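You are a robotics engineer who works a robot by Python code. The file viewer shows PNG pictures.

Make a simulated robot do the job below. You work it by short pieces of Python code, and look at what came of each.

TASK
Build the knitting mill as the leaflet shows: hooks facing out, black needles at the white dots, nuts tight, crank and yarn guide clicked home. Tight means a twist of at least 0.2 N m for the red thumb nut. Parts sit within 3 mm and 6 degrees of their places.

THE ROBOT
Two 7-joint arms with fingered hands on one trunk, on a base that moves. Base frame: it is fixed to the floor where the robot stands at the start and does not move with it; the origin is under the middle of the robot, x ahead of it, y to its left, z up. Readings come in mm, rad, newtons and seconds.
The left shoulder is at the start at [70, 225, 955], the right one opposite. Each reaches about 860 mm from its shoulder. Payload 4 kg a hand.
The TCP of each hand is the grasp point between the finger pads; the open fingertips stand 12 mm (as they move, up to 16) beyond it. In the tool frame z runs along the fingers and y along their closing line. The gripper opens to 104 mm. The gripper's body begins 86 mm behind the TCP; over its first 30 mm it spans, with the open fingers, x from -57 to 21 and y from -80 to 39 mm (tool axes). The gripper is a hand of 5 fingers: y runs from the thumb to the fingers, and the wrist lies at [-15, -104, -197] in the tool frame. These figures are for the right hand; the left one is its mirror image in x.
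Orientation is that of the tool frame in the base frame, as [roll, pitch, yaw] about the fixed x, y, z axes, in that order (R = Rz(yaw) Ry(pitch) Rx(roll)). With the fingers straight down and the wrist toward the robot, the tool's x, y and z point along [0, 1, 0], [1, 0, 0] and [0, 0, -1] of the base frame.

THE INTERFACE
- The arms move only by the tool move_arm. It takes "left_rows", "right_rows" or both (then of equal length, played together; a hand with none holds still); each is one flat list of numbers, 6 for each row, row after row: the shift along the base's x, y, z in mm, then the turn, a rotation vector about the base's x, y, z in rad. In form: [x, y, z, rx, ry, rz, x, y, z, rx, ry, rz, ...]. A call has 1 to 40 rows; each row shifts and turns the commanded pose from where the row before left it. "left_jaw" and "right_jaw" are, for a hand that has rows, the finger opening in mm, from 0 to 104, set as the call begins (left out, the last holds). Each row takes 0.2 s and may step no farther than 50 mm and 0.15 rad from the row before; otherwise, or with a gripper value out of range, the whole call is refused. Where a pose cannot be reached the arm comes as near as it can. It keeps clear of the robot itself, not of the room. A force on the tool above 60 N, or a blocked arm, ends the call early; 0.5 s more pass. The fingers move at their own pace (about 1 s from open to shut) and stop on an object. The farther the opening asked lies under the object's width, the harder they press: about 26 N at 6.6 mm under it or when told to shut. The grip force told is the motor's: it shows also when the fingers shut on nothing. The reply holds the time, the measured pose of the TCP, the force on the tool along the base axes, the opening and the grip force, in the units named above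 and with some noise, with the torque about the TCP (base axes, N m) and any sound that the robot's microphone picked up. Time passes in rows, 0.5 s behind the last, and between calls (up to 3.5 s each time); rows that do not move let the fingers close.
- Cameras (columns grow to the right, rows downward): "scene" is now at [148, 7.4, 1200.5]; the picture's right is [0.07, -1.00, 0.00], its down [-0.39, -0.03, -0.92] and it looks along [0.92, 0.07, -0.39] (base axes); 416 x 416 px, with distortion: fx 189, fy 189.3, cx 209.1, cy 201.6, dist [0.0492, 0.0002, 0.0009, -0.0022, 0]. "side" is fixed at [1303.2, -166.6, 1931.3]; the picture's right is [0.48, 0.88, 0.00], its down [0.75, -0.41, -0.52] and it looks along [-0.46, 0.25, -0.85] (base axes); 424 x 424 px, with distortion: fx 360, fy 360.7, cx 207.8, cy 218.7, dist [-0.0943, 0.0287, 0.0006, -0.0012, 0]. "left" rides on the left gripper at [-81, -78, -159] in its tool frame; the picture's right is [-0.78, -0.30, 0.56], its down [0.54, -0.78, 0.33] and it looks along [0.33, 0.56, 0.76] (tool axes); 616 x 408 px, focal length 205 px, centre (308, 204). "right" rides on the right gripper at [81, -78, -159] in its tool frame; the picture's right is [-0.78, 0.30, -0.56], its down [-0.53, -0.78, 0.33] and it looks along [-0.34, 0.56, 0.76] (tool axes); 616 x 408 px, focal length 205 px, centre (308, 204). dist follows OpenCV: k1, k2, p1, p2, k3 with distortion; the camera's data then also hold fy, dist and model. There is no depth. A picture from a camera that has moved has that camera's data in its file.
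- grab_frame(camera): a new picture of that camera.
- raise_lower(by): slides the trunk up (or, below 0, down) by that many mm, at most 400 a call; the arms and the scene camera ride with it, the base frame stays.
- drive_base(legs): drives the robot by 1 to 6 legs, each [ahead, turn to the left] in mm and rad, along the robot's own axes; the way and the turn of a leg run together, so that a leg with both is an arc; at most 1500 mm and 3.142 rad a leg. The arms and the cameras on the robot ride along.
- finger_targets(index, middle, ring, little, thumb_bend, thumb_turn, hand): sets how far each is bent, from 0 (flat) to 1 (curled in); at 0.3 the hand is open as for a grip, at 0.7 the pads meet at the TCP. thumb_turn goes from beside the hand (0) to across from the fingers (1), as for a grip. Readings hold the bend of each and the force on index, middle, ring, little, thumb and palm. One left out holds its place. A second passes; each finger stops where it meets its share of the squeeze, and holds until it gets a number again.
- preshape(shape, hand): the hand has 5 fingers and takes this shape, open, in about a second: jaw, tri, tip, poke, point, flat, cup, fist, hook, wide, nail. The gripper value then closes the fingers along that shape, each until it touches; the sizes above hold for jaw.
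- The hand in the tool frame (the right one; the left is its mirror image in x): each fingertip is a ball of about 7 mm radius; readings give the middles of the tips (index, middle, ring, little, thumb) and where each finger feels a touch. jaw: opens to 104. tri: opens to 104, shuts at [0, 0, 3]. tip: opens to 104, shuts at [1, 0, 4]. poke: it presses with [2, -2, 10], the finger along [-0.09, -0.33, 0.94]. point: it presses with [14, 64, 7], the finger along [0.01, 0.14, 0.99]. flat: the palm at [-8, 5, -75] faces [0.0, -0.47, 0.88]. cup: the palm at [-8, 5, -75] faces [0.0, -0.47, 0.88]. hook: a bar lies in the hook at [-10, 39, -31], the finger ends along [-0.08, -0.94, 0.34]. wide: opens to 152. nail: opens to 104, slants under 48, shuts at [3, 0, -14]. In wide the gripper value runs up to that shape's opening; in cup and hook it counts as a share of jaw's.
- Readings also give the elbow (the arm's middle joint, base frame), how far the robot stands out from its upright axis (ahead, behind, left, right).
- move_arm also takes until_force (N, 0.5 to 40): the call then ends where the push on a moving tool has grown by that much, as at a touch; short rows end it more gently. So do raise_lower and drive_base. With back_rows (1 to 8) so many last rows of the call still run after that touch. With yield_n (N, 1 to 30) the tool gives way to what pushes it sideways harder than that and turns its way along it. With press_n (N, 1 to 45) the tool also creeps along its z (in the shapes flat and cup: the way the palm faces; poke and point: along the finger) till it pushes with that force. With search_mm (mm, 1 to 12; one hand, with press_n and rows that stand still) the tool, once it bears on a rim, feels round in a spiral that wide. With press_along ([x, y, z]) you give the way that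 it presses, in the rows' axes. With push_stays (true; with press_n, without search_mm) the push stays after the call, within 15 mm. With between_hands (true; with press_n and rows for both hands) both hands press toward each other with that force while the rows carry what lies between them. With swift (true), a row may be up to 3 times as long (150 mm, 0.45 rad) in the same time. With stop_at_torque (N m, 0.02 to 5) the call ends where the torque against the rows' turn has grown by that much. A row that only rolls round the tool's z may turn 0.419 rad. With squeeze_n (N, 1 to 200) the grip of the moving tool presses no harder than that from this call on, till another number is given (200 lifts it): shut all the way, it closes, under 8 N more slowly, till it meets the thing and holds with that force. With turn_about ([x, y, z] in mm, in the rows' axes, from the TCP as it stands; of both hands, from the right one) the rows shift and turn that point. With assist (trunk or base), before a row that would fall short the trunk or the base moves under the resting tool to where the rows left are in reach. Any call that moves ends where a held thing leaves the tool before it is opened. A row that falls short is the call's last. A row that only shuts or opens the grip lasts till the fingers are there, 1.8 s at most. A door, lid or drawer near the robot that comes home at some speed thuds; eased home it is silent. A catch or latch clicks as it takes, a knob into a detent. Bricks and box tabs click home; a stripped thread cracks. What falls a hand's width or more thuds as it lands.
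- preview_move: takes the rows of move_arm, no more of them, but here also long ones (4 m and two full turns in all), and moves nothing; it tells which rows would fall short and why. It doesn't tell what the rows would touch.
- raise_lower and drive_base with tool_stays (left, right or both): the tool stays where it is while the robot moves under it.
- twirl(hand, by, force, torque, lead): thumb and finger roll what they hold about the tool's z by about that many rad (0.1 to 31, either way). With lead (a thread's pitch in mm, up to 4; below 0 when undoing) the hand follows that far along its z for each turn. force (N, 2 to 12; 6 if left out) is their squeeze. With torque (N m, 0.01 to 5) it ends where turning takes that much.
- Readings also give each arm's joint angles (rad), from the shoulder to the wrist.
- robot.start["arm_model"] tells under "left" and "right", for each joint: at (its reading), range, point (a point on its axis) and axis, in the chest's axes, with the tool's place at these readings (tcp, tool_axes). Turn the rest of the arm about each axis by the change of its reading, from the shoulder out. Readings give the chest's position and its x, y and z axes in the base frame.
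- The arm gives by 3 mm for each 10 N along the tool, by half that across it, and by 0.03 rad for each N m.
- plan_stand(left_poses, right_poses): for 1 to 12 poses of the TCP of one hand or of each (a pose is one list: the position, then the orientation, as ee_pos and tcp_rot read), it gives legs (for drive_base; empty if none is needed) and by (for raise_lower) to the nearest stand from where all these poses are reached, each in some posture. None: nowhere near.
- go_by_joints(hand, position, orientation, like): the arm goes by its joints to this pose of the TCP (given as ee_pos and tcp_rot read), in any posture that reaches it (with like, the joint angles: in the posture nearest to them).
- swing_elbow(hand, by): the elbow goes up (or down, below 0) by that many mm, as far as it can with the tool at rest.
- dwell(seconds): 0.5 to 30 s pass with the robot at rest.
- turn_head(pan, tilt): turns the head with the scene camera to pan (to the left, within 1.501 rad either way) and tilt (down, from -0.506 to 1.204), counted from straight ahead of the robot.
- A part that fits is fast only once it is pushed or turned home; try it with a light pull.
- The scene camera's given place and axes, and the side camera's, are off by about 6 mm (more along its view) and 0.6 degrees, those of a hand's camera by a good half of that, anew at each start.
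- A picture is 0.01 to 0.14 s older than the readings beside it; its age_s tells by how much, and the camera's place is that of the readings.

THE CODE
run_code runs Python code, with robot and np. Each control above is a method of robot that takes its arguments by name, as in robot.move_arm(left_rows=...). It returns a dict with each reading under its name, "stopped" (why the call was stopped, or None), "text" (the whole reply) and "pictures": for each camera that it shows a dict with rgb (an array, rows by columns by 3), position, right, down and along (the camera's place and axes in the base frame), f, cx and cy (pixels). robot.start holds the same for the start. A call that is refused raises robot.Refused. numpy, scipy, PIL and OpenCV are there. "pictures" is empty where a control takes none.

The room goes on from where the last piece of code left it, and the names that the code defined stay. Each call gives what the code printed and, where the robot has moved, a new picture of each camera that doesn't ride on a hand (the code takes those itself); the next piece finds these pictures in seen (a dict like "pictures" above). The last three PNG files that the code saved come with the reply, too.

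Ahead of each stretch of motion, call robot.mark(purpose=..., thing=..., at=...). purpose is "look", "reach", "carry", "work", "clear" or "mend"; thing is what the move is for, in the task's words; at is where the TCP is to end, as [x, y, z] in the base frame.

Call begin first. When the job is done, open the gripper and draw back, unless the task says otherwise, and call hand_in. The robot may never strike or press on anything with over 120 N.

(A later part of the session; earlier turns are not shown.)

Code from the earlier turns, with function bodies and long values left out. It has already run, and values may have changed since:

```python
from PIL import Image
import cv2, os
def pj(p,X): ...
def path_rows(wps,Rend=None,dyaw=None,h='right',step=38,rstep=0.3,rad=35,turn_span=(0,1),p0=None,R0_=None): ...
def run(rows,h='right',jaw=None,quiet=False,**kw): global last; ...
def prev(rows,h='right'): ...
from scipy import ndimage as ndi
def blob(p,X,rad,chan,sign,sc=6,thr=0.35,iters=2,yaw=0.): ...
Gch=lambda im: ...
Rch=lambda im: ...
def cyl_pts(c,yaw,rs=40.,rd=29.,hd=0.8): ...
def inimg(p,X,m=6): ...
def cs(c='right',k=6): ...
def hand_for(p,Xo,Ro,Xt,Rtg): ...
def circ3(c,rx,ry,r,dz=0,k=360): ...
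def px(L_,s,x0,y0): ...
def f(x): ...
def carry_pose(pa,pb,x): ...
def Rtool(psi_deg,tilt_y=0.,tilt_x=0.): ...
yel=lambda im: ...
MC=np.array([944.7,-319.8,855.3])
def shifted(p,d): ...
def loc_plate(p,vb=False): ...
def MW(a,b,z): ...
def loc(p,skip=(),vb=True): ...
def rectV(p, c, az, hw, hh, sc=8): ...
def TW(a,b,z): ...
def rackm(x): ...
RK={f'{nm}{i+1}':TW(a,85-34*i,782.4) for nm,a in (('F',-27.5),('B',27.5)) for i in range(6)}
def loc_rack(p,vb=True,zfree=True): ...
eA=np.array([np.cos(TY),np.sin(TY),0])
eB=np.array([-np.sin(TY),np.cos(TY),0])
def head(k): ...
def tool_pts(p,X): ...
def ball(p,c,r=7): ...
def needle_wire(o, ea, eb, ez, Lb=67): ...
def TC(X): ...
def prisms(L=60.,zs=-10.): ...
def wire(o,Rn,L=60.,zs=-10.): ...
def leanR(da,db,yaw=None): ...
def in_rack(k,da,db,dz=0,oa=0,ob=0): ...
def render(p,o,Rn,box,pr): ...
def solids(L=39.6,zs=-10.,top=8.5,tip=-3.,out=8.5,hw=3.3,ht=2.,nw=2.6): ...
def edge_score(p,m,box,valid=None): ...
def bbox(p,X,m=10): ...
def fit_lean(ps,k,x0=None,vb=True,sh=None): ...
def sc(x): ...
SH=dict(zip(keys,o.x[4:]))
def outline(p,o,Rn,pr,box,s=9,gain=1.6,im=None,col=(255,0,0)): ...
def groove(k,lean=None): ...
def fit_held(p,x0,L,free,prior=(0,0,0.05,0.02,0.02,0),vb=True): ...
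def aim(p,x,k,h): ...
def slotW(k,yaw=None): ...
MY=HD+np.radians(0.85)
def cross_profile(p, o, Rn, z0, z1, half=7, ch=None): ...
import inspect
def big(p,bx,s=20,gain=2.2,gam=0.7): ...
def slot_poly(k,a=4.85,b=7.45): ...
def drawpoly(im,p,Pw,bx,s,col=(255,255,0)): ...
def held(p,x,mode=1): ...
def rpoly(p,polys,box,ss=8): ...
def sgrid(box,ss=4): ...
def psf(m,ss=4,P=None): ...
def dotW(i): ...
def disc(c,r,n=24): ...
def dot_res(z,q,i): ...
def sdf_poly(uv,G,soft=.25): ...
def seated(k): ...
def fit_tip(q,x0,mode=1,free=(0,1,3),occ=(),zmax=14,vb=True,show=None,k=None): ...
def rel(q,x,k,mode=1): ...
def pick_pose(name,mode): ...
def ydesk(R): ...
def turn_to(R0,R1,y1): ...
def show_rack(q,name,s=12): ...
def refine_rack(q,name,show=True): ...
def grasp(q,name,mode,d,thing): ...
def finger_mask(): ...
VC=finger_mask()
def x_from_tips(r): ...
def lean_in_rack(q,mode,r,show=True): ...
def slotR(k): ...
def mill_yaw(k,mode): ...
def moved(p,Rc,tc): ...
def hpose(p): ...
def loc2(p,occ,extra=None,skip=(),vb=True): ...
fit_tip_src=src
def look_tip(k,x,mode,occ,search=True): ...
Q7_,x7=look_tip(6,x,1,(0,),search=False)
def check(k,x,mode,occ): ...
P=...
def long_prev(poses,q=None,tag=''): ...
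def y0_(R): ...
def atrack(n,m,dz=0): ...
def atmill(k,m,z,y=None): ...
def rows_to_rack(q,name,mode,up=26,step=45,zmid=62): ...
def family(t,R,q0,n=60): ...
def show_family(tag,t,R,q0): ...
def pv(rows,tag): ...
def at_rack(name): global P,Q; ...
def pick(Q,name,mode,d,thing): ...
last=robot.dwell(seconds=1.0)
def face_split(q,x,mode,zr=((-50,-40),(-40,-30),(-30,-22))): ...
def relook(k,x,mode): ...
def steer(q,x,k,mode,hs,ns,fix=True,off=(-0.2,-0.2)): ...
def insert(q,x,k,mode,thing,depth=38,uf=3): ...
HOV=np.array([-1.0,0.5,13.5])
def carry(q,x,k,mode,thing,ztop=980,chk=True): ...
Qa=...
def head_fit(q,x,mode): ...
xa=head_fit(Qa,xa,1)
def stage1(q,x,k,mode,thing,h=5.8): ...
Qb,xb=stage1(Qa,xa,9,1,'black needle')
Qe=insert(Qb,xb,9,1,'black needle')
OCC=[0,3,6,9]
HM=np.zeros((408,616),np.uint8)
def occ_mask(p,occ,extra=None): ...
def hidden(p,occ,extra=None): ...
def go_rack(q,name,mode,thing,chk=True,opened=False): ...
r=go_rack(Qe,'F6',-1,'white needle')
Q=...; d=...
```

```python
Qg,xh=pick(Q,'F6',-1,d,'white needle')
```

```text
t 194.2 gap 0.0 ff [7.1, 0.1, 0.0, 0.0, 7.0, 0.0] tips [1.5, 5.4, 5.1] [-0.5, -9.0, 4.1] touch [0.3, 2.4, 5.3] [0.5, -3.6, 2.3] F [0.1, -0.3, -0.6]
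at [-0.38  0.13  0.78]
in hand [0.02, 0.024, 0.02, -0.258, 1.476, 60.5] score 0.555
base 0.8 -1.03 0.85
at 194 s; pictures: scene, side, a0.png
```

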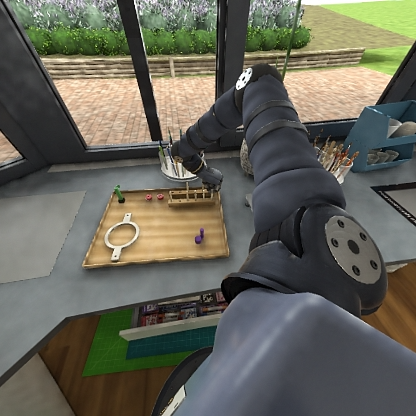

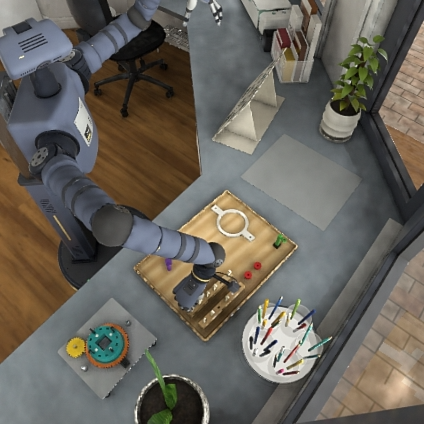

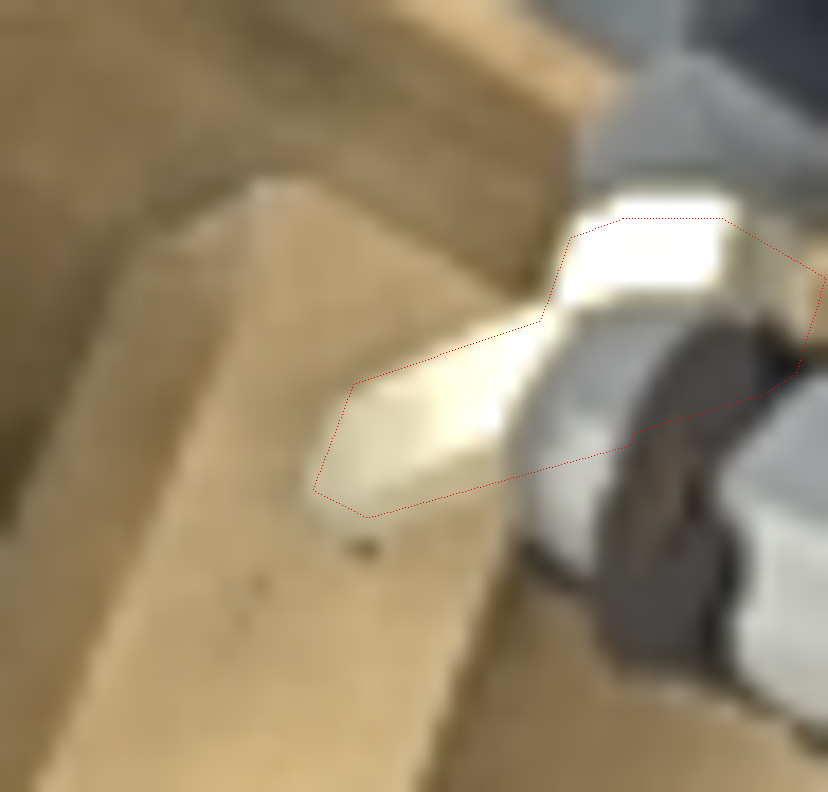

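```python
src=inspect.getsource(carry).replace("xp[0]=x[0]-0.02*mode;xp[1]=0.3*x[1]+0.05*mode","xp[0]=x[0]-0.015;xp[1]=0.5*x[1]+0.03*mode");carry_src=src;exec(src)
xh[:2]=[0.055,-0.015]
r,xp=carry(Qg,xh,4,-1,'white needle')
if r is not None:
    Qa,xa=look_tip(4,xp,-1,OCC);Image.fromarray(Qa['rgb']).crop((180,160,380,340)).resize((1000,900),Image.BICUBIC).save('a1.png')
```

```text
22 rows: right hand would fall short: row 18 (row 18: joint 2 at its end (1 is at the shoulder); short by 4.0 mm and 0.017 rad; another posture of the arm reaches the last pose; with assist the robot looks for a place from which the rows are in reach)
right fingertips at the last pose, as now bent (base frame): [[914.0, -287.0, 926.0], [917.0, -304.0, 989.0], [928.0, -317.0, 994.0], [936.0, -325.0, 998.0], [906.0, -300.0, 928.0]]
at 194 s; pictures: scene, side
```

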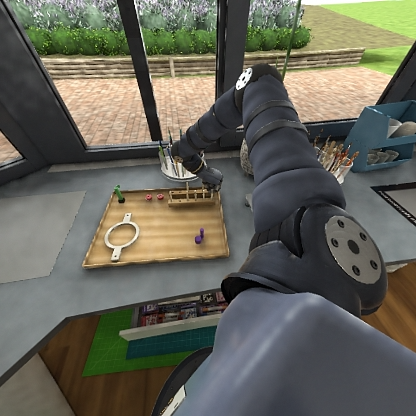

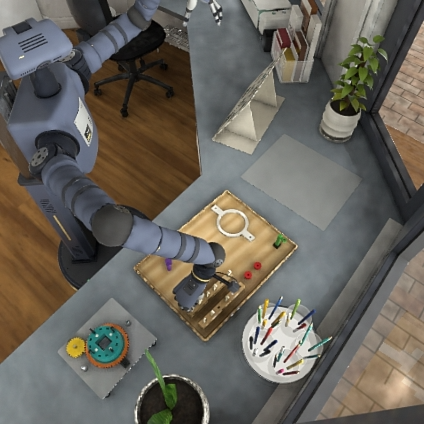

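```python
def carry_rows(q,x,k,mode,ztop=980,span=None,step=42,z1=945):
    t0,R0=hpose(q);o,Rn=held(q,x,mode);up=Rn[:,2].copy();a=t0+up*29
    xp=x.copy();xp[0]=x[0]-0.015;xp[1]=0.5*x[1]+0.03*mode
    o,Rn=held(q,xp,mode);tip=o-x[5]*Rn[:,2]
    t1,R1=hand_for(q,tip,Rn,slotW(k)+slotR(k)@(HOV*[mode,mode,1]),slotR(k))
    zt=ztop;w1=np.array([a[0],a[1],z1]);w2=np.array([t1[0],t1[1],zt])
    L=z1-a[2]+np.linalg.norm(w2-w1)+zt-t1[2]
    sp=(55/L,1-(zt-t1[2]-5)/L) if span is None else span
    return [[*(up*s),0,0,0] for s in (6,10,13)]+path_rows([w1,w2,t1],R1,dyaw=turn_to(R0,R1,mill_yaw(k,mode)),p0=a,R0_=R0,rad=28,step=step,turn_span=sp),xp,t1
def carry(q,x,k,mode,thing,**kw):
    rows,xp,t1=carry_rows(q,x,k,mode,**kw)
    if not prev(rows+[[0,0,-30,0,0,0]]): return None,xp
    robot.mark(purpose='carry',thing=thing,at=t1.round().tolist())
    return run(rows),xp
for kw in [dict(ztop=970),dict(ztop=970,span=(.12,.6)),dict(ztop=970,span=(.12,.45)),dict(ztop=970,span=(.3,.95)),dict(ztop=970,step=30),dict(ztop=970,span=(.5,.9))]:
    pv(carry_rows(Qg,xh,4,-1,**kw)[0]+[[0,0,-30,0,0,0]],str(kw))
```

```text
{'ztop': 970} 23 every row is in reach
{'ztop': 970, 'span': (0.12, 0.6)} 26 every row is in reach
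{'ztop': 970, 'span': (0.12, 0.45)} 27 every row is in reach
{'ztop': 970, 'span': (0.3, 0.95)} 24 right hand would fall short: row 20 (row 20: joint 2 at its end (1 is at the shoulder); short by 13.0 mm and 0.122 rad; another po
{'ztop': 970, 'step': 30} 24 right hand would fall short: row 21 (row 21: joint 2 at its end (1 is at the shoulder); short by 7.0 mm and 0.052 rad; another pos
{'ztop': 970, 'span': (0.5, 0.9)} 27 every row is in reach
at 194 s; pictures: scene, side
```

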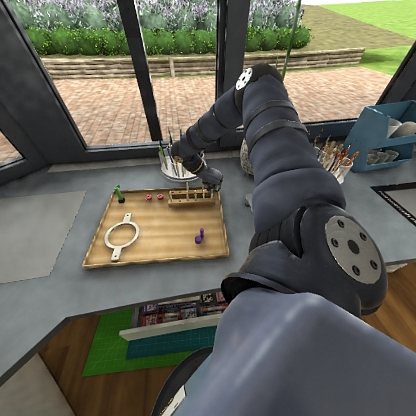

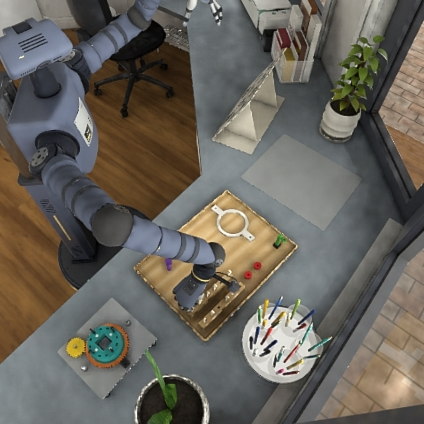

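```python
r,xp=carry(Qg,xh,4,-1,'white needle',ztop=970,span=(.12,.6))
if r is not None:
    P=cs();Image.fromarray(P['rgb']).crop((180,160,380,340)).resize((1000,900),Image.BICUBIC).save('a1.png')
    Qa,xa=look_tip(4,xp,-1,OCC)
```

```text
26 rows: every row is in reach
t=199.8 stopped=None
 right: pos [ 911.6 -291.2  930.7] rot [3.109, -0.043, 2.458] F [ 0.1 -0.8  0.2] T [-0.01  0.    0.02] gap 0.0 grip 6.5 ff [7.4, 0.1, 0.0, 0.0, 7.4, 0.0] q [ 0.48  2.47 -1.65  2.03  0.68  0.39  1.15] elbow [ 684.5 -433.  1374.1]
  > right joints allow a turn about the tool's z of: [2.793, -6.283]
cyl [ 944.7 -319.8  855.3] UV [ 765.12 -639.78  855.3 ] yaw 0.85 n 4 med res 0.09 max 0.14
tips [1.7, 6.0, 4.2] [0.7, -8.6, 2.8] [7.4, 0.1, 0.0, 0.0, 7.4, 0.0]
tip fit [-0.009, -0.045, 0.149, -0.15, 1.25, 60.5] rms 8.03 n 127
tip-slot [6.02 0.12 9.5 ] along ray to top [ 2.83 -3.21  0.  ] lean [-0.06 -0.01] twist 6.9
at 200 s; pictures: scene, side, a1.png, tip.png, a0.png
```

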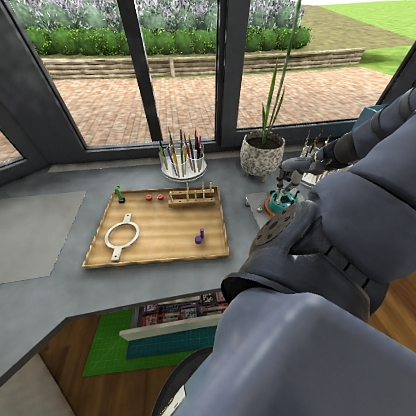

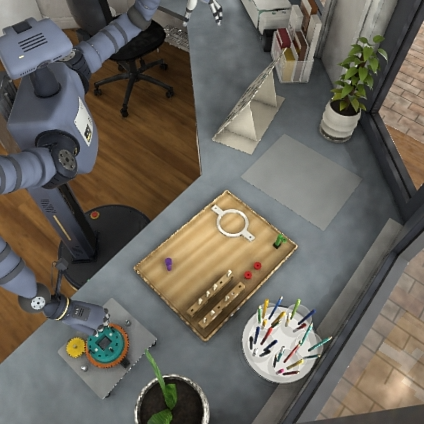

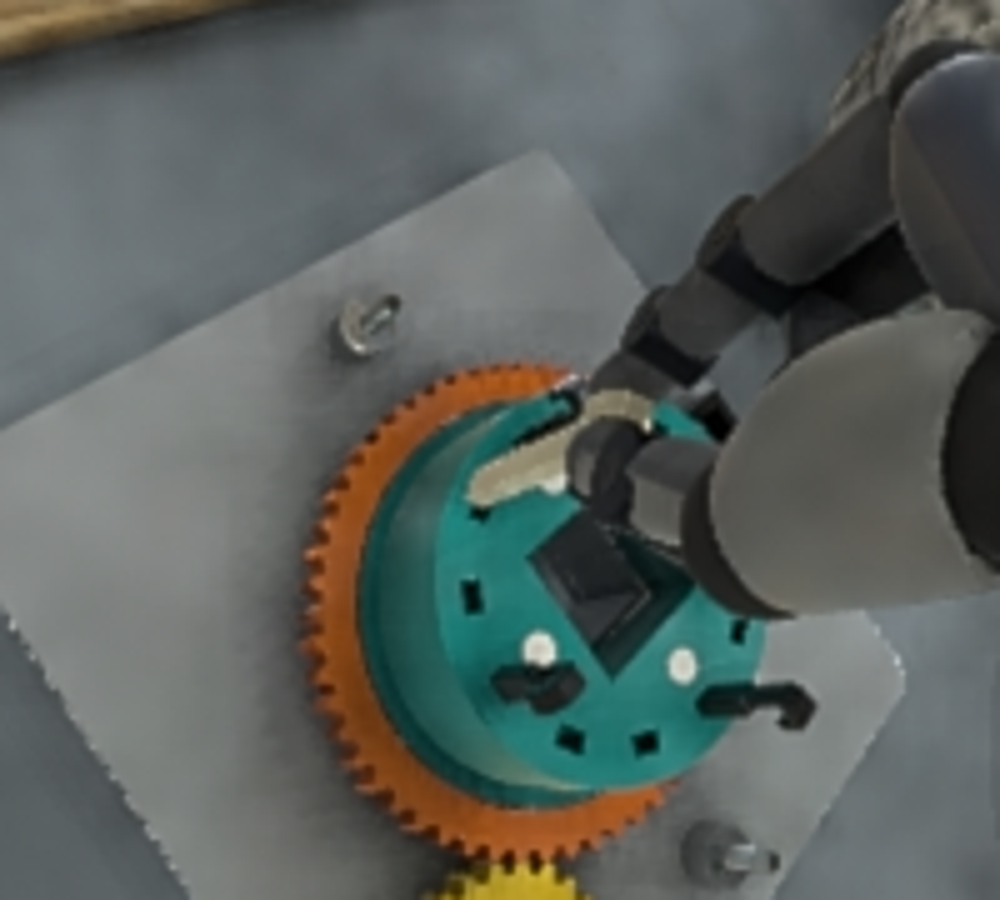

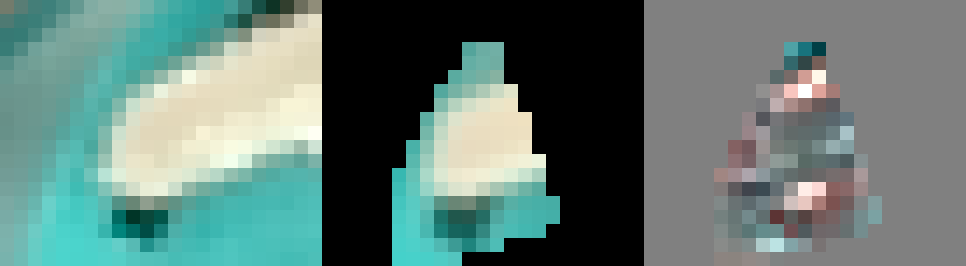

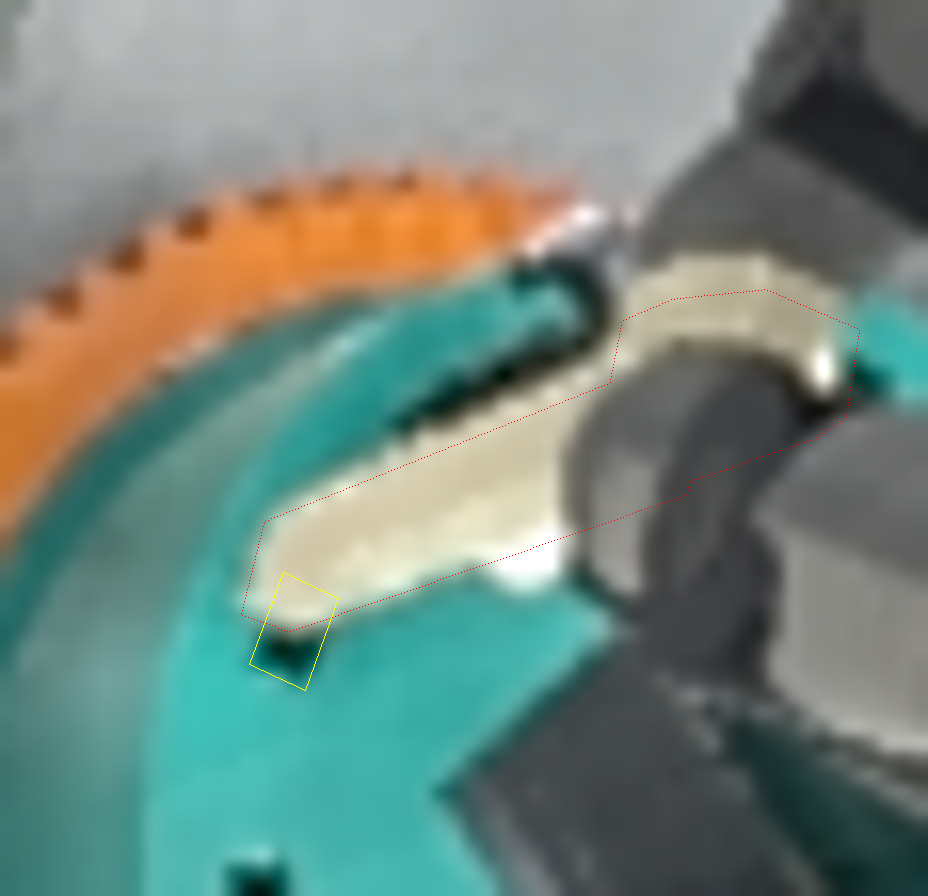

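```python
def head_fit(q,x,mode):
    o,Rn=held(q,x,mode);tip=o-x[5]*Rn[:,2];b=(258,222,316,278);S=solids(L=x[5],**SH)
    w=np.cross(o-q['position'],Rn[:,2]);w/=np.linalg.norm(w);wt=w@hpose(q)[1];wa,wb=w@Rn[:,0],w@Rn[:,1]
    def mk(s): return x+np.array([wa*s/61.8,wb*s/61.8,0,wt[0]*s,wt[1]*s,0])
    ss=np.arange(-4,4.01,.25);sc=[edge_score(q,render(q,*held(q,mk(s),mode),b,S),b,VC)-0.001*s*s for s in ss];s=ss[int(np.argmax(sc))]
    x2=fit_tip(q,mk(s),mode,free=(0,1),occ=OCC,vb=False);print('head shift',s,x2.round(3).tolist());return x2
def show_held(q,x,k,mode):
    b=(258,222,316,278);im=outline(q,*held(q,x,mode),solids(L=x[5],**SH),b,16,im=big(q,b,16,gain=1.4,gam=.8));drawpoly(im,q,slot_poly(k),b,16);Image.fromarray(im).save('a0.png')
x=xa.copy();x[2]=0.02;x=fit_tip(Qa,x,-1,free=(0,1),occ=OCC);x=head_fit(Qa,x,-1);x=fit_tip(Qa,x,-1,free=(0,1,2),occ=OCC,show=1.5);rel(Qa,x,4,-1);show_held(Qa,x,4,-1);face_split(Qa,x,-1,((-56,-48),(-48,-40)))
```

```text
tip fit [-0.009, -0.037, 0.02, -0.15, 1.25, 60.5] rms 9.57 n 128
head shift -2.25 [0.018, -0.068, 0.02, 1.402, 2.879, 60.5]
tip fit [0.018, -0.08, 0.234, 1.402, 2.879, 60.5] rms 8.3 n 130
tip-slot [5.93 0.4  9.68] along ray to top [ 2.67 -2.98  0.  ] lean [-0.03 -0.05] twist 11.8
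-56 -48 phi -35.3 model split 1.58
  s  [-5.0, -4.5, -4.0, -3.5, -3.0, -2.5, -2.0, -1.5, -1.0, -0.5, -0.0, 0.5, 1.0, 1.5, 2.0, 2.5, 3.0, 3.5, 4.0, 4.5, 5.0]
  Y  [89, 113, 137, 146, 143, 137, 135, 135, 134, 135, 137, 143, 147, 148, 146, 147, 148, 140, 120, 95, 78]
-48 -40 phi -35.3 model split 1.58
  s  [-5.0, -4.5, -4.0, -3.5, -3.0, -2.5, -2.0, -1.5, -1.0, -0.5, -0.0, 0.5, 1.0, 1.5, 2.0, 2.5, 3.0, 3.5, 4.0, 4.5, 5.0]
  Y  [83, 111, 136, 146, 145, 141, 139, 138, 137, 137, 140, 145, 151, 153, 155, 159, 163, 160, 140, 110, 86]
at 200 s; pictures: tip.png, a0.png
```

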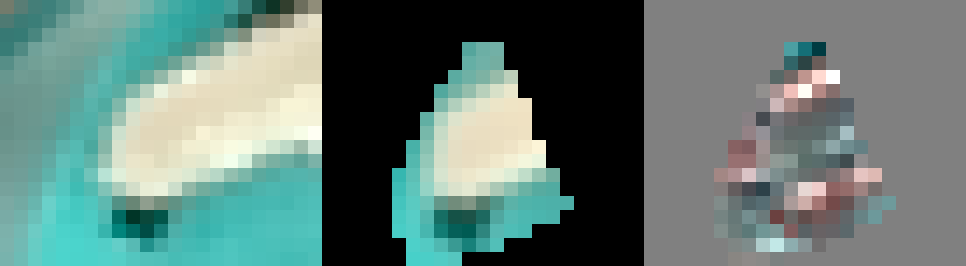

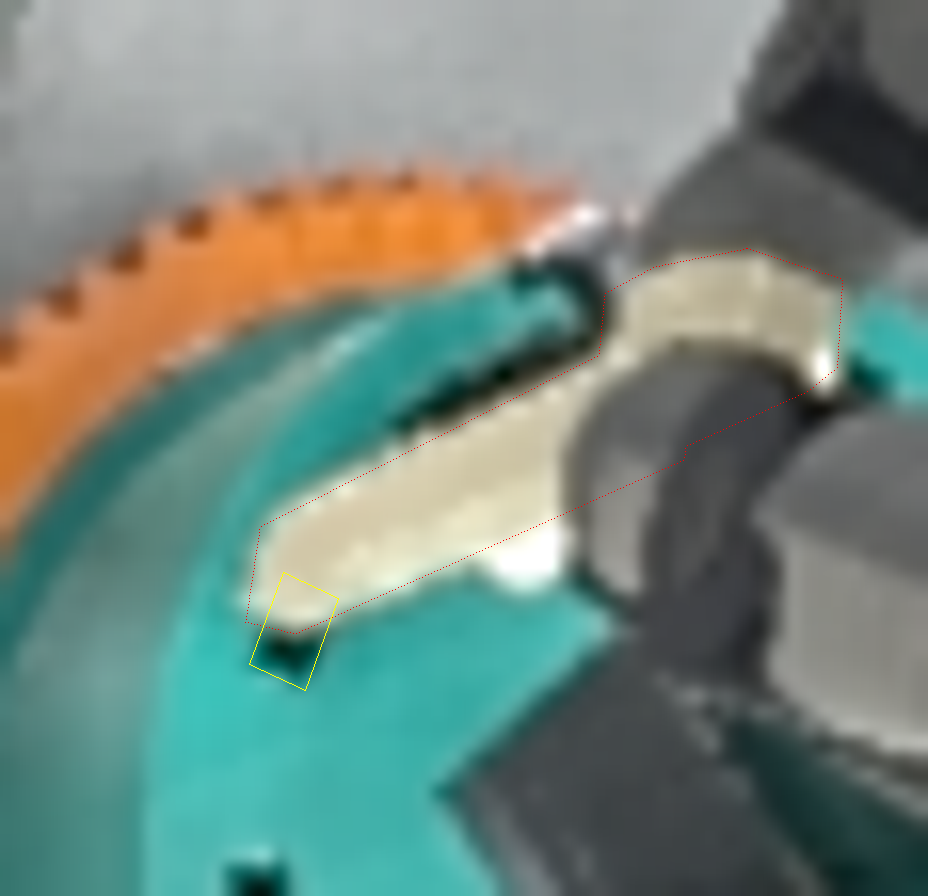

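```python
def sdf_poly(uv,G,soft=.25,grow=0.):
    h=uv[cv2.convexHull(uv.astype(np.float32),returnPoints=False)[:,0]];c=h.mean(0);m=np.ones(G.shape[:2])
    for a,b in zip(h,np.roll(h,-1,0)):
        n=np.array([b[1]-a[1],a[0]-b[0]]);l=np.linalg.norm(n)
        if l<1e-6: continue
        n/=l
        if (c-a)@n<0: n=-n
        m=np.minimum(m,np.clip(((G-a)@n+grow)/soft+.5,0,1))
    return m
s2=fit_tip_src.replace("m=sdf_poly(pj(q,o+al_@Rn.T),G);m1=np.minimum(m,sdf_poly(pj(q,o+fa@Rn.T),G));return m,m1",
 "fb=np.array([[s*NT,sb*NW,z] for s in(-1,1) for z in(-L,-10)]);m=sdf_poly(pj(q,o+al_@Rn.T),G,grow=GROW);e=pj(q,o+np.array([[sa*NT,sb*NW,-L],[sa*NT,sb*NW,-10],[sa*NT,-sb*NW,-L]])@Rn.T);n=np.array([e[1,1]-e[0,1],e[0,0]-e[1,0]]);n/=np.linalg.norm(n);n*=np.sign((e[2]-e[0])@n);m1=m*np.clip((G-e[0])@n/.25+.5,0,1);return m,m1")
assert s2!=fit_tip_src;fit_tip_src=s2;exec(s2)
x[2]=0.02
for GROW in (0.2,0.35,0.5,0.65):
    x1=fit_tip(Qa,x,-1,free=(0,1,2),occ=OCC,show=1.5);x1=fit_tip(Qa,x1,-1,free=(0,1,2),occ=OCC,show=1.5,vb=False);rel(Qa,x1,4,-1)
GROW=0
for q_,x_,k_ in ((Q7_,x7,6),): x1=fit_tip(q_,x_,1,free=(0,1,2),occ=(0,));rel(q_,x1,k_)
```

```text
tip fit [0.019, -0.071, 0.162, 1.402, 2.879, 60.5] rms 6.12 n 133
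tip-slot [5.8  0.07 9.67] along ray to top [ 2.54 -3.32  0.  ] lean [-0.03 -0.04] twist 8.4
tip fit [0.02, -0.065, 0.123, 1.402, 2.879, 60.5] rms 5.35 n 133
tip-slot [ 5.74 -0.17  9.67] along ray to top [ 2.47 -3.57  0.  ] lean [-0.03 -0.03] twist 7.0
tip fit [0.023, -0.058, 0.059, 1.402, 2.879, 60.5] rms 4.82 n 133
tip-slot [ 5.57 -0.44  9.66] along ray to top [ 2.3  -3.85  0.  ] lean [-0.03 -0.03] twist 3.0
tip fit [0.025, -0.051, 0.012, 1.402, 2.879, 60.5] rms 4.71 n 133
tip-slot [ 5.41 -0.68  9.66] along ray to top [ 2.13 -4.1   0.  ] lean [-0.02 -0.02] twist -0.5
tip fit [0.051, 0.073, -0.008, 0.0, 1.95, 60.5] rms 4.4 n 164
tip-slot [-4.69  0.58  7.42] along ray to top [-1.44  3.59  0.  ] lean [-0.02  0.  ] twist -1.7
at 200 s; pictures: tip.png
```

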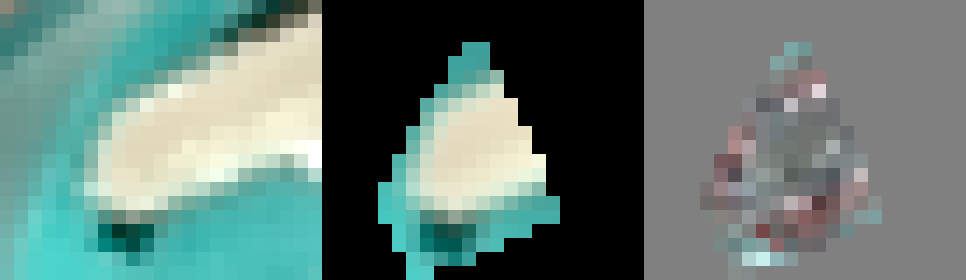

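```python
GROW=0.58
xa=fit_tip(Qa,x,-1,free=(0,1,2),occ=OCC);rel(Qa,xa,4,-1)
Qb,xb=stage1(Qa,xa,4,-1,'white needle',h=6.2)
```

```text
tip fit [0.024, -0.054, 0.028, 1.402, 2.879, 60.5] rms 4.71 n 133
tip-slot [ 5.45 -0.6   9.66] along ray to top [ 2.18 -4.02  0.  ] lean [-0.02 -0.02] twist -0.0
as before: tip-slot [-0.71  1.16  6.44] along ray to top [-2.91 -1.12  0.  ] lean [-0.02 -0.02] twist 0.1
tip fit [0.027, -0.05, 0.028, 1.402, 2.879, 60.5] rms 4.66 n 164
change mm [-0.17 -0.23]
tip-slot [-0.89  0.93  6.45] along ray to top [-3.1  -1.35  0.  ] lean [-0.02 -0.02] twist 0.1
hand error [ 0.02 -1.2   0.25]
at 201 s; pictures: scene, side, tip.png, a0.png
```

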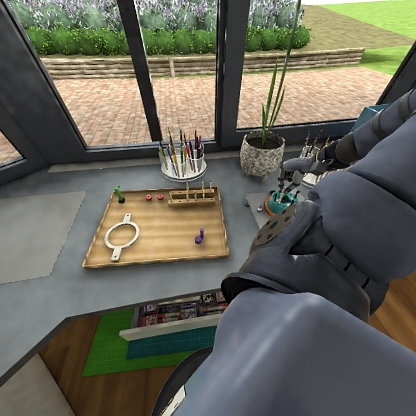

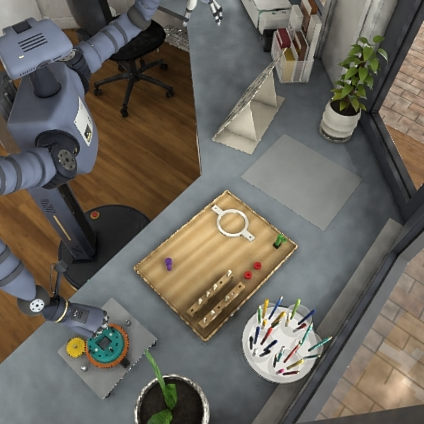

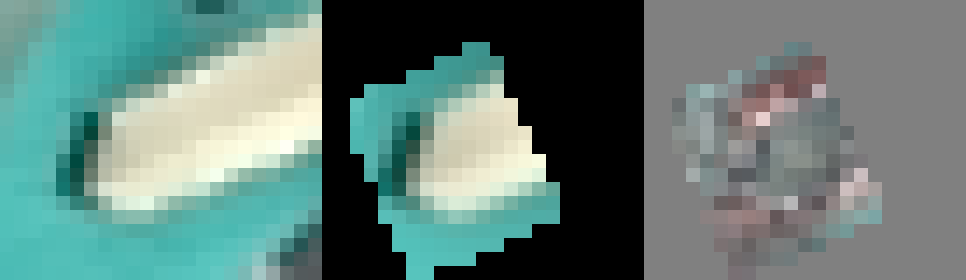

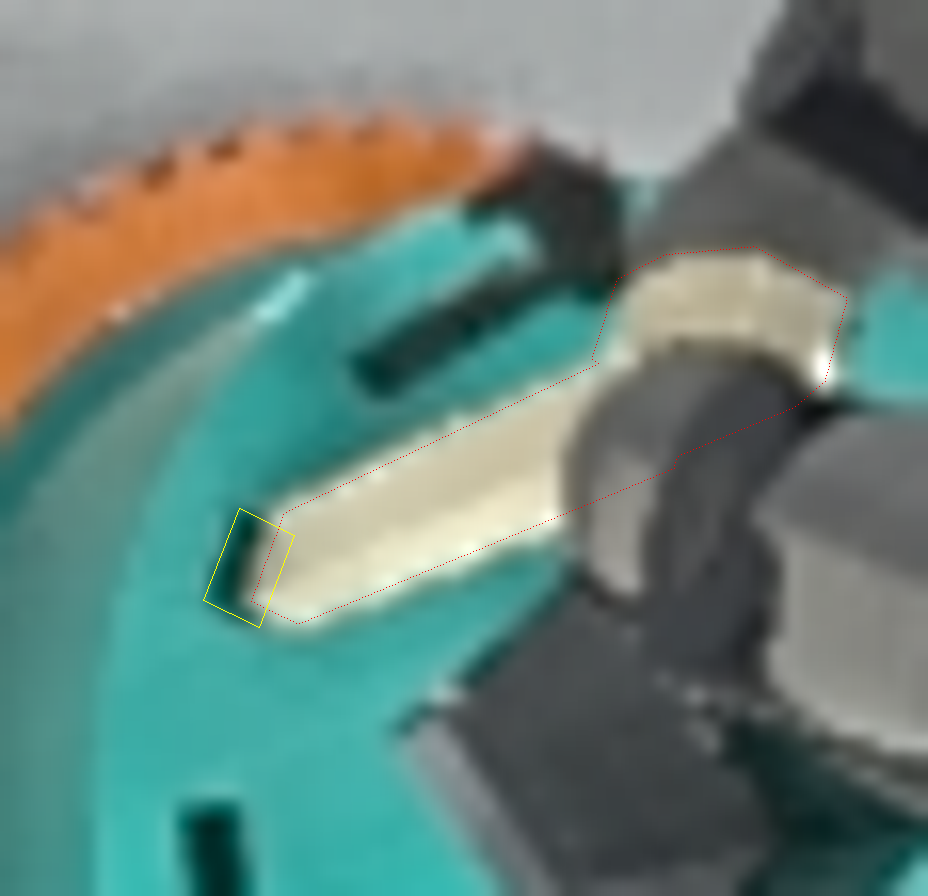

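```python
Qe=insert(Qb,xb,4,-1,'white needle',depth=19)
```

```text
t 203.0 F [0.6, -0.3, -0.2]
numpy/_core/fromnumeric.py:3860: RuntimeWarning: Mean of empty slice.
  return _methods._mean(a, axis=axis, dtype=dtype,
numpy/_core/_methods.py:144: RuntimeWarning: invalid value encountered in scalar divide
  ret = ret.dtype.type(ret / rcount)
cyl [ 944.7 -319.8  855.3] UV [ 765.13 -639.78  855.3 ] yaw 0.85 n 0 med res 0.0 max 0.0
tip-slot [ -0.25   0.06 -18.26] along ray to top [5.93 6.59 0.  ] lean [-0.02 -0.02] twist 0.3
tips [1.7, 6.0, 4.2] [0.7, -8.6, 2.8] [7.0, 0.0, 0.1, 0.1, 7.1, 0.1]
at 203 s; pictures: scene, side, a0.png
```

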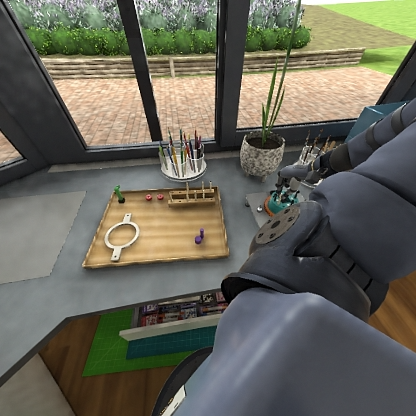

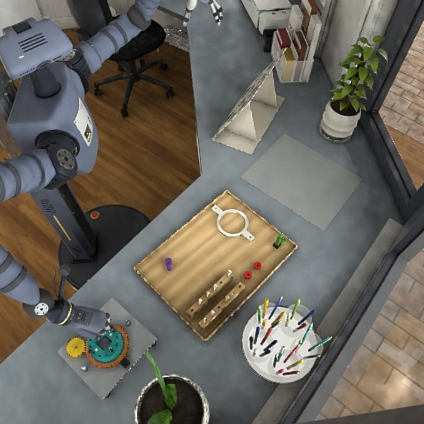

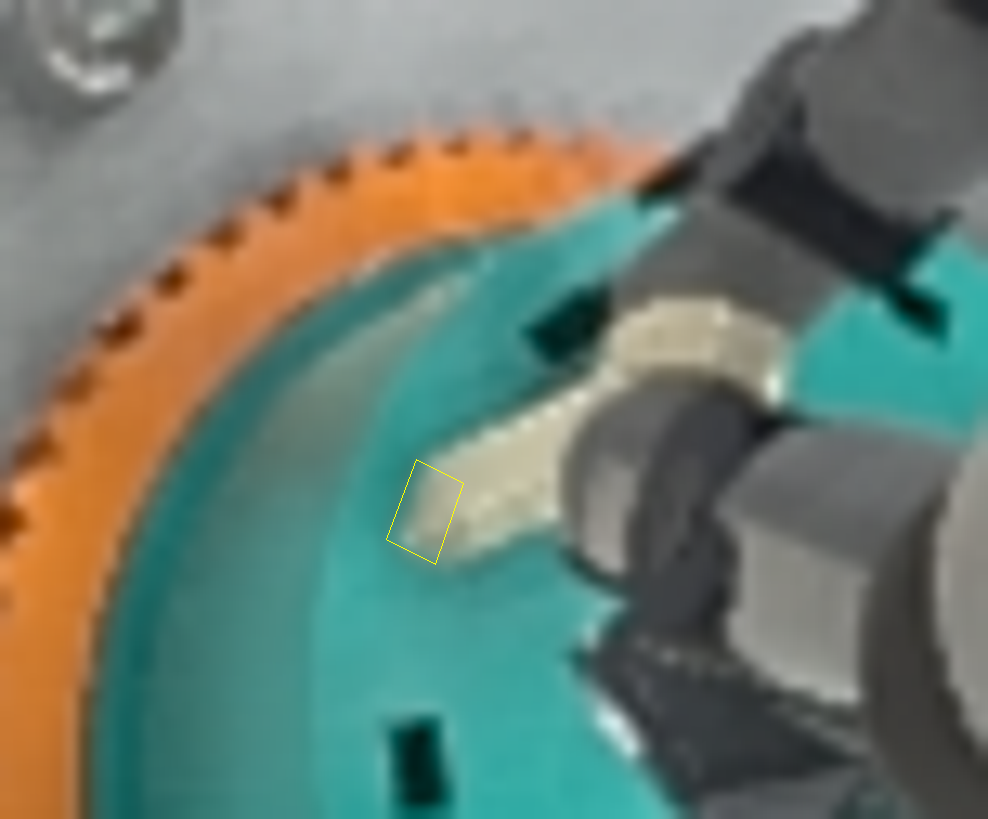

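```python
def cyl_obs(p,c,yaw,skip=()):
    Pn=cyl_pts(c,yaw);sh=[]
    for k in range(12,16):
        if inimg(p,Pn[k]) and k not in skip:
            X,pk=blob(p,Pn[k],8,Rch,1)
            if pk>40 and np.linalg.norm(X-Pn[k])<5: sh.append(X-Pn[k])
    sh=np.median(sh,0) if len(sh) else np.zeros(3);out={}
    for k in range(16):
        if k in skip or not inimg(p,Pn[k]): continue
        X,pk=blob(p,Pn[k]+sh,5.5 if k<12 else 6.5,Gch if k<12 else Rch,-1 if k<12 else 1)
        if pk>15 and np.linalg.norm(X-Pn[k]-sh)<2.5: out[k]=pj(p,X)[0]
    return out
def release(q,k,thing):
    t0,_=hpose(q);robot.mark(purpose='clear',thing=thing,at=t0.round().tolist())
    r=run([[0]*6],jaw=14,quiet=True);p=cs(k=4);q2=dict(q)
    for k_ in ('rgb','f32'): q2[k_]=p[k_]
    q2.pop('lg',None);b=(250,215,326,278);im=big(q2,b,13,gain=1.4,gam=.8)
    Image.fromarray(outline(q2,*seated(k),solids(L=26.2,**SH),b,13,im=im)).save('a0.png');print('F',r['right_ft_force'],r['right_finger forces'])
release(Qe,4,'white needle');OCC=[0,3,4,6,9]
rows,hov=rows_to_rack(Qe,'B6',1);pv(rows+[[0,0,-9,0,0,0]]*2,'B6')
```

```text
F [0.1, -0.3, -0.5] [0.1, 0.1, 0.0, 0.0, 0.1, 0.1]
B6 12 every row is in reach
at 205 s; pictures: scene, side, a0.png
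```

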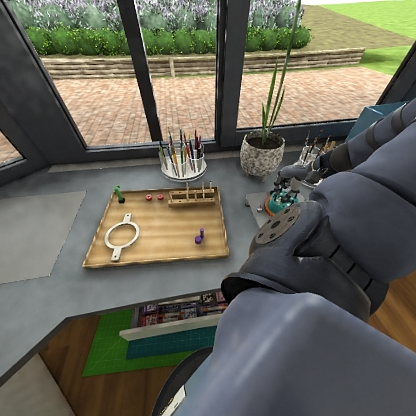

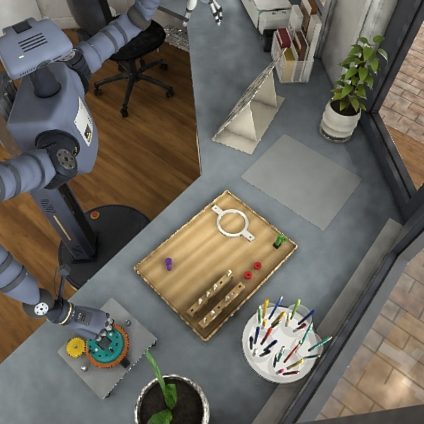

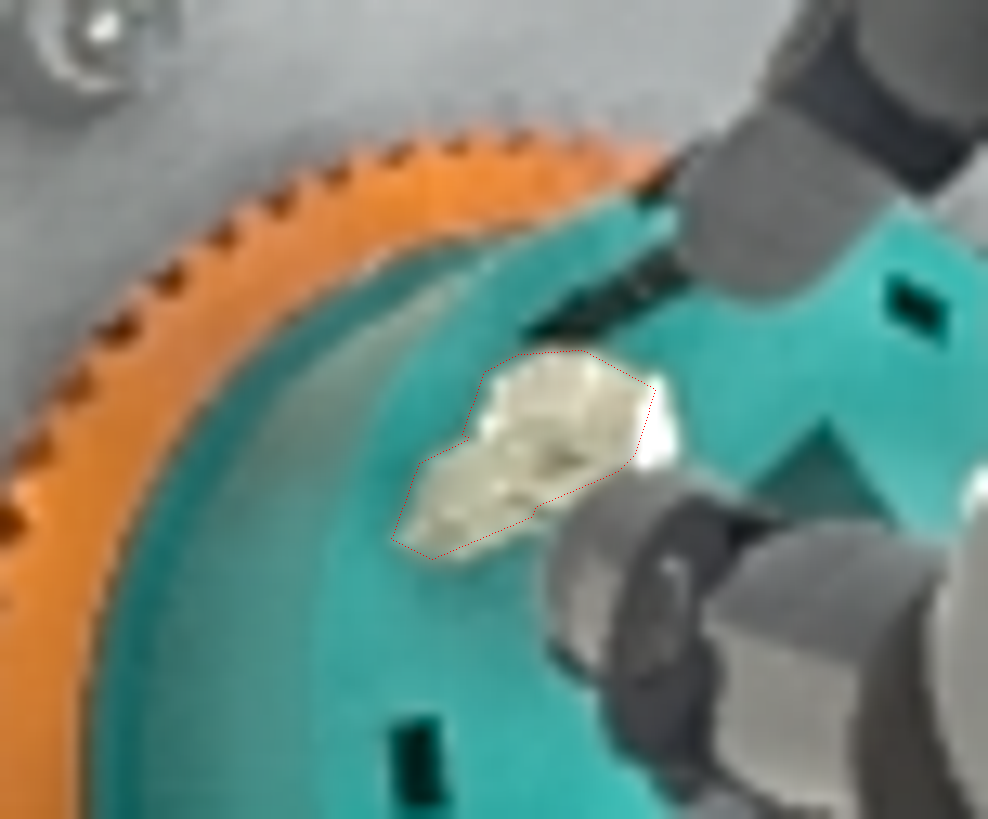

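```python
r=go_rack(Qe,'B6',1,'white needle',opened=True)
if r is not None: Q,d=at_rack('B6')
```

```text
12 rows: every row is in reach
t=207.2 stopped=None
 right: pos [1017.4  -20.9  845.4] rot [3.141, -0.001, -2.849] F [0.2 0.4 0.4] T [-0.01 -0.03 -0.02] gap 11.8 grip 0.1 ff [0.0, 0.0, 0.2, 0.0, 0.0, 0.0] q [-0.91  1.98 -0.03  1.12  0.08  0.87  1.35] elbow [ 849.  -255.  1219.5]
  > right joints allow a turn about the tool's z of: [3.142, -0.349]
  n [179] med 0.09 inl 167
  rack shift [-1.37  1.24  1.42] yaw 0.05
needle fit [ 0.49  0.48 -0.31  0.01] head off a,b 0.24 0.49 score 0.656
hover [1016.   -21.4  847.2]
at 207 s; pictures: scene, side, a0.png
```

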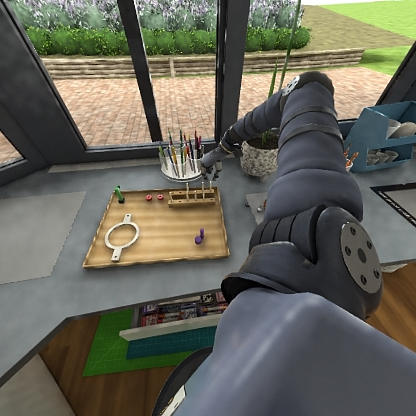

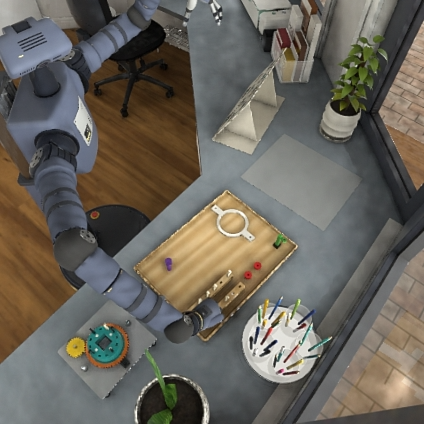

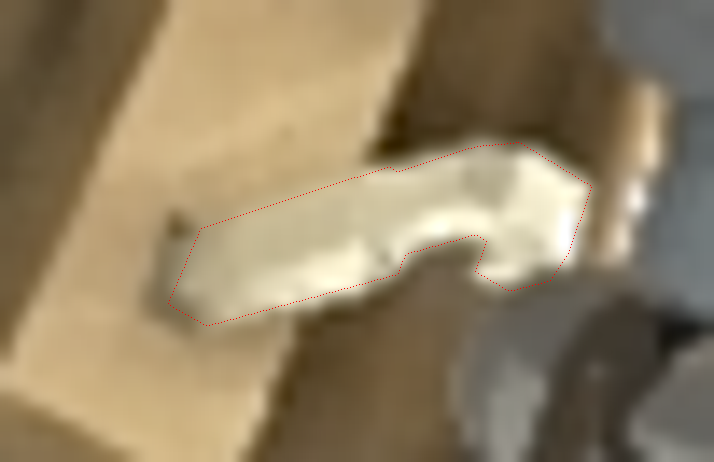

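```python
Qg,xh=pick(Q,'B6',1,d-0.8*eA-0.3*eB,'white needle')
for kw in [dict(ztop=975),dict(ztop=975,span=(.12,.7))]:
    pv(carry_rows(Qg,xh,7,1,**kw)[0]+[[0,0,-30,0,0,0]],str(kw))
```

```text
t 209.9 gap 0.2 ff [6.7, 0.1, 0.0, 0.0, 6.6, 0.0] tips [1.3, 6.3, 4.5] [-0.4, -8.1, 3.2] touch [1.7, 2.1, 3.7] [1.4, -3.6, 3.2] F [-0.3, 0.2, -0.6]
at [-0.81  0.94 -1.61]
in hand [-0.023, -0.023, 0.02, -0.571, 2.157, 60.5] score 0.518
base 2.8 2.49 -1.66
{'ztop': 975} 26 every row is in reach
{'ztop': 975, 'span': (0.12, 0.7)} 29 every row is in reach
at 210 s; pictures: scene, side, a0.png
```

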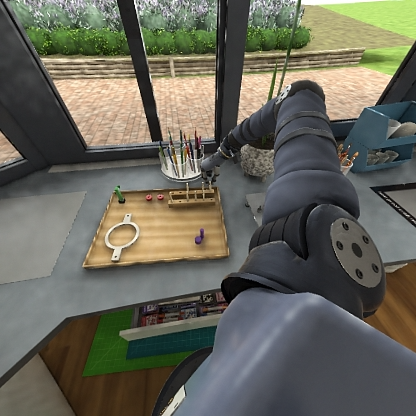

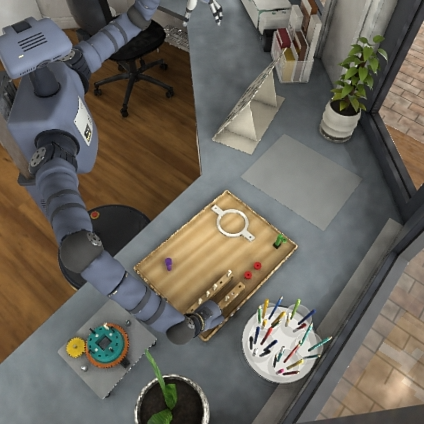

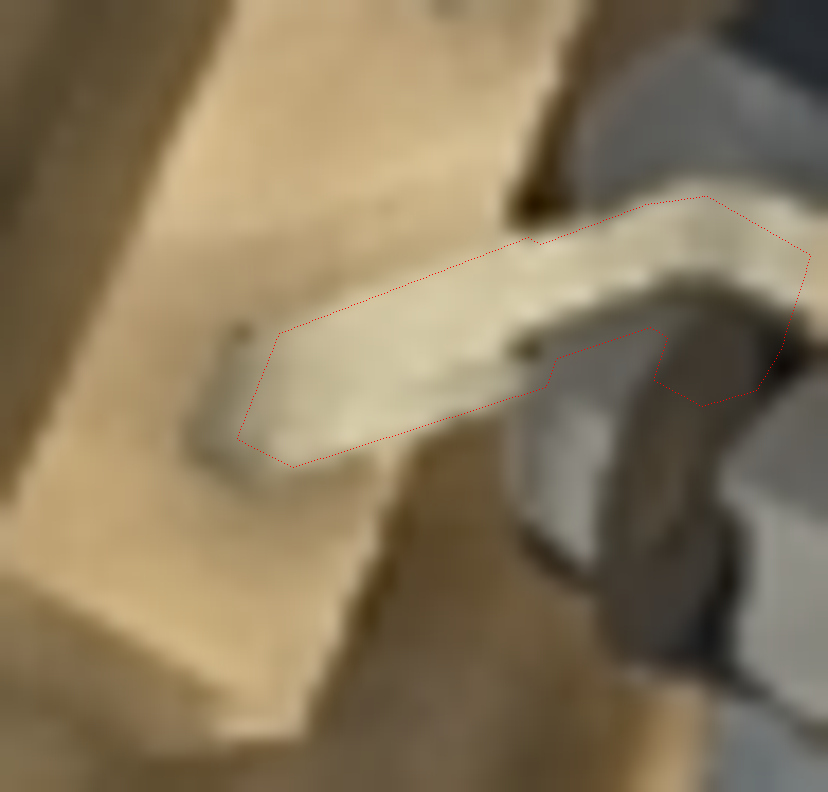

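```python
def pick(Q,name,mode,d,thing):
    g=grasp(Q,name,mode,d,thing)
    if g is None: return None,None
    p=cs();q=loc_rack(p,vb=False);e=hpose(q)[0]-g[0];print('at',e.round(2))
    x=np.array([0,0,0.02,*x_from_tips(last),60.5]);x[3]+=0.5;x[4]+=0.4
    return q,geo_lean(q,x,name,mode)
def geo_lean(q,x,name,mode):
    x=x.copy()
    for _ in range(2):
        o,Rn=held(q,x,mode);base=o-39.6*Rn[:,2]-RK[name];x[0]+=base@eA/41;x[1]+=base@eB/41
    x[5]=60.5+0.8*base[2];print('in hand',x.round(3).tolist())
    b=(266,228,312,272);Image.fromarray(outline(q,*held(q,x,mode),solids(L=39.6+base[2],**SH),b,18,im=big(q,b,18,gain=1.3,gam=.8))).save('a0.png')
    return x
def look_tip(k,x,mode,occ):
    p=cs(k=8);x=x.copy();x[3:5]=x_from_tips(last);x[3]+=0.5;x[4]+=0.4
    q=loc2(p,occ,held(p,x,mode),skip=(k,),vb=False)
    b=(258,222,316,278);S=solids(L=x[5],**SH)
    f=lambda z:-edge_score(q,render(q,*held(q,x+np.array([z[0]*.02,z[1]*.02,0,0,0,0]),mode),b,S),b,VC)
    c=[(f(z),z) for z in [(i,j) for i in np.arange(-3.75,3.8,.75) for j in np.arange(-3.75,3.8,.75)]];z=min(c)[1]
    x[:2]+=np.array(z)*.02;x[2]=0.02
    q=loc2(q,occ,held(q,x,mode),skip=(k,))
    x=fit_tip(q,x,mode,free=(0,1),occ=occ,vb=False);x=head_fit(q,x,mode)
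    x1=fit_tip(q,x,mode,free=(0,1,2),occ=occ,show=1.5)
    print('tips',last['right_fingertips'][0],last['right_fingertips'][4],last['right_finger forces'])
    rel(q,x1,k,mode);show_held(q,x1,k,mode)
    return q,x1
xh=geo_lean(Qg,xh,'B6',1)
r,xp=carry(Qg,xh,7,1,'white needle',ztop=975)
if r is not None: Qa,xa=look_tip(7,xp,1,OCC)
```

```text
in hand [0.046, 0.037, 0.02, -0.571, 2.157, 59.374]
26 rows: every row is in reach
t=215.4 stopped=None
 right: pos [ 922.7 -355.1  931.6] rot [3.097, 0.037, 0.89] F [-0.8 -0.1  0.2] T [-0.03  0.03 -0.02] gap 0.2 grip 6.5 ff [6.8, 0.0, 0.0, 0.1, 6.9, 0.1] q [ 0.37  2.44 -1.36  2.25  1.01 -0.85  2.3 ] elbow [ 699.  -405.6 1385.4]
  > right joints allow a turn about the tool's z of: [2.269, -6.283]
cyl [ 944.7 -319.8  855.3] UV [ 765.12 -639.78  855.3 ] yaw 0.85 n 9 med res 0.04 max 0.21
head shift -1.25 [0.013, 0.06, 0.02, 0.232, 2.585, 59.374]
tip fit [0.014, 0.054, 0.094, 0.232, 2.585, 59.374] rms 5.66 n 141
tips [0.8, 5.6, 2.9] [-0.4, -8.1, 3.2] [6.8, 0.0, 0.0, 0.1, 6.9, 0.1]
tip-slot [-2.47  1.55 12.37] along ray to top [2.48 6.18 0.  ] lean [-0.02  0.01] twist 3.9
at 215 s; pictures: scene, side, tip.png, a0.png
```

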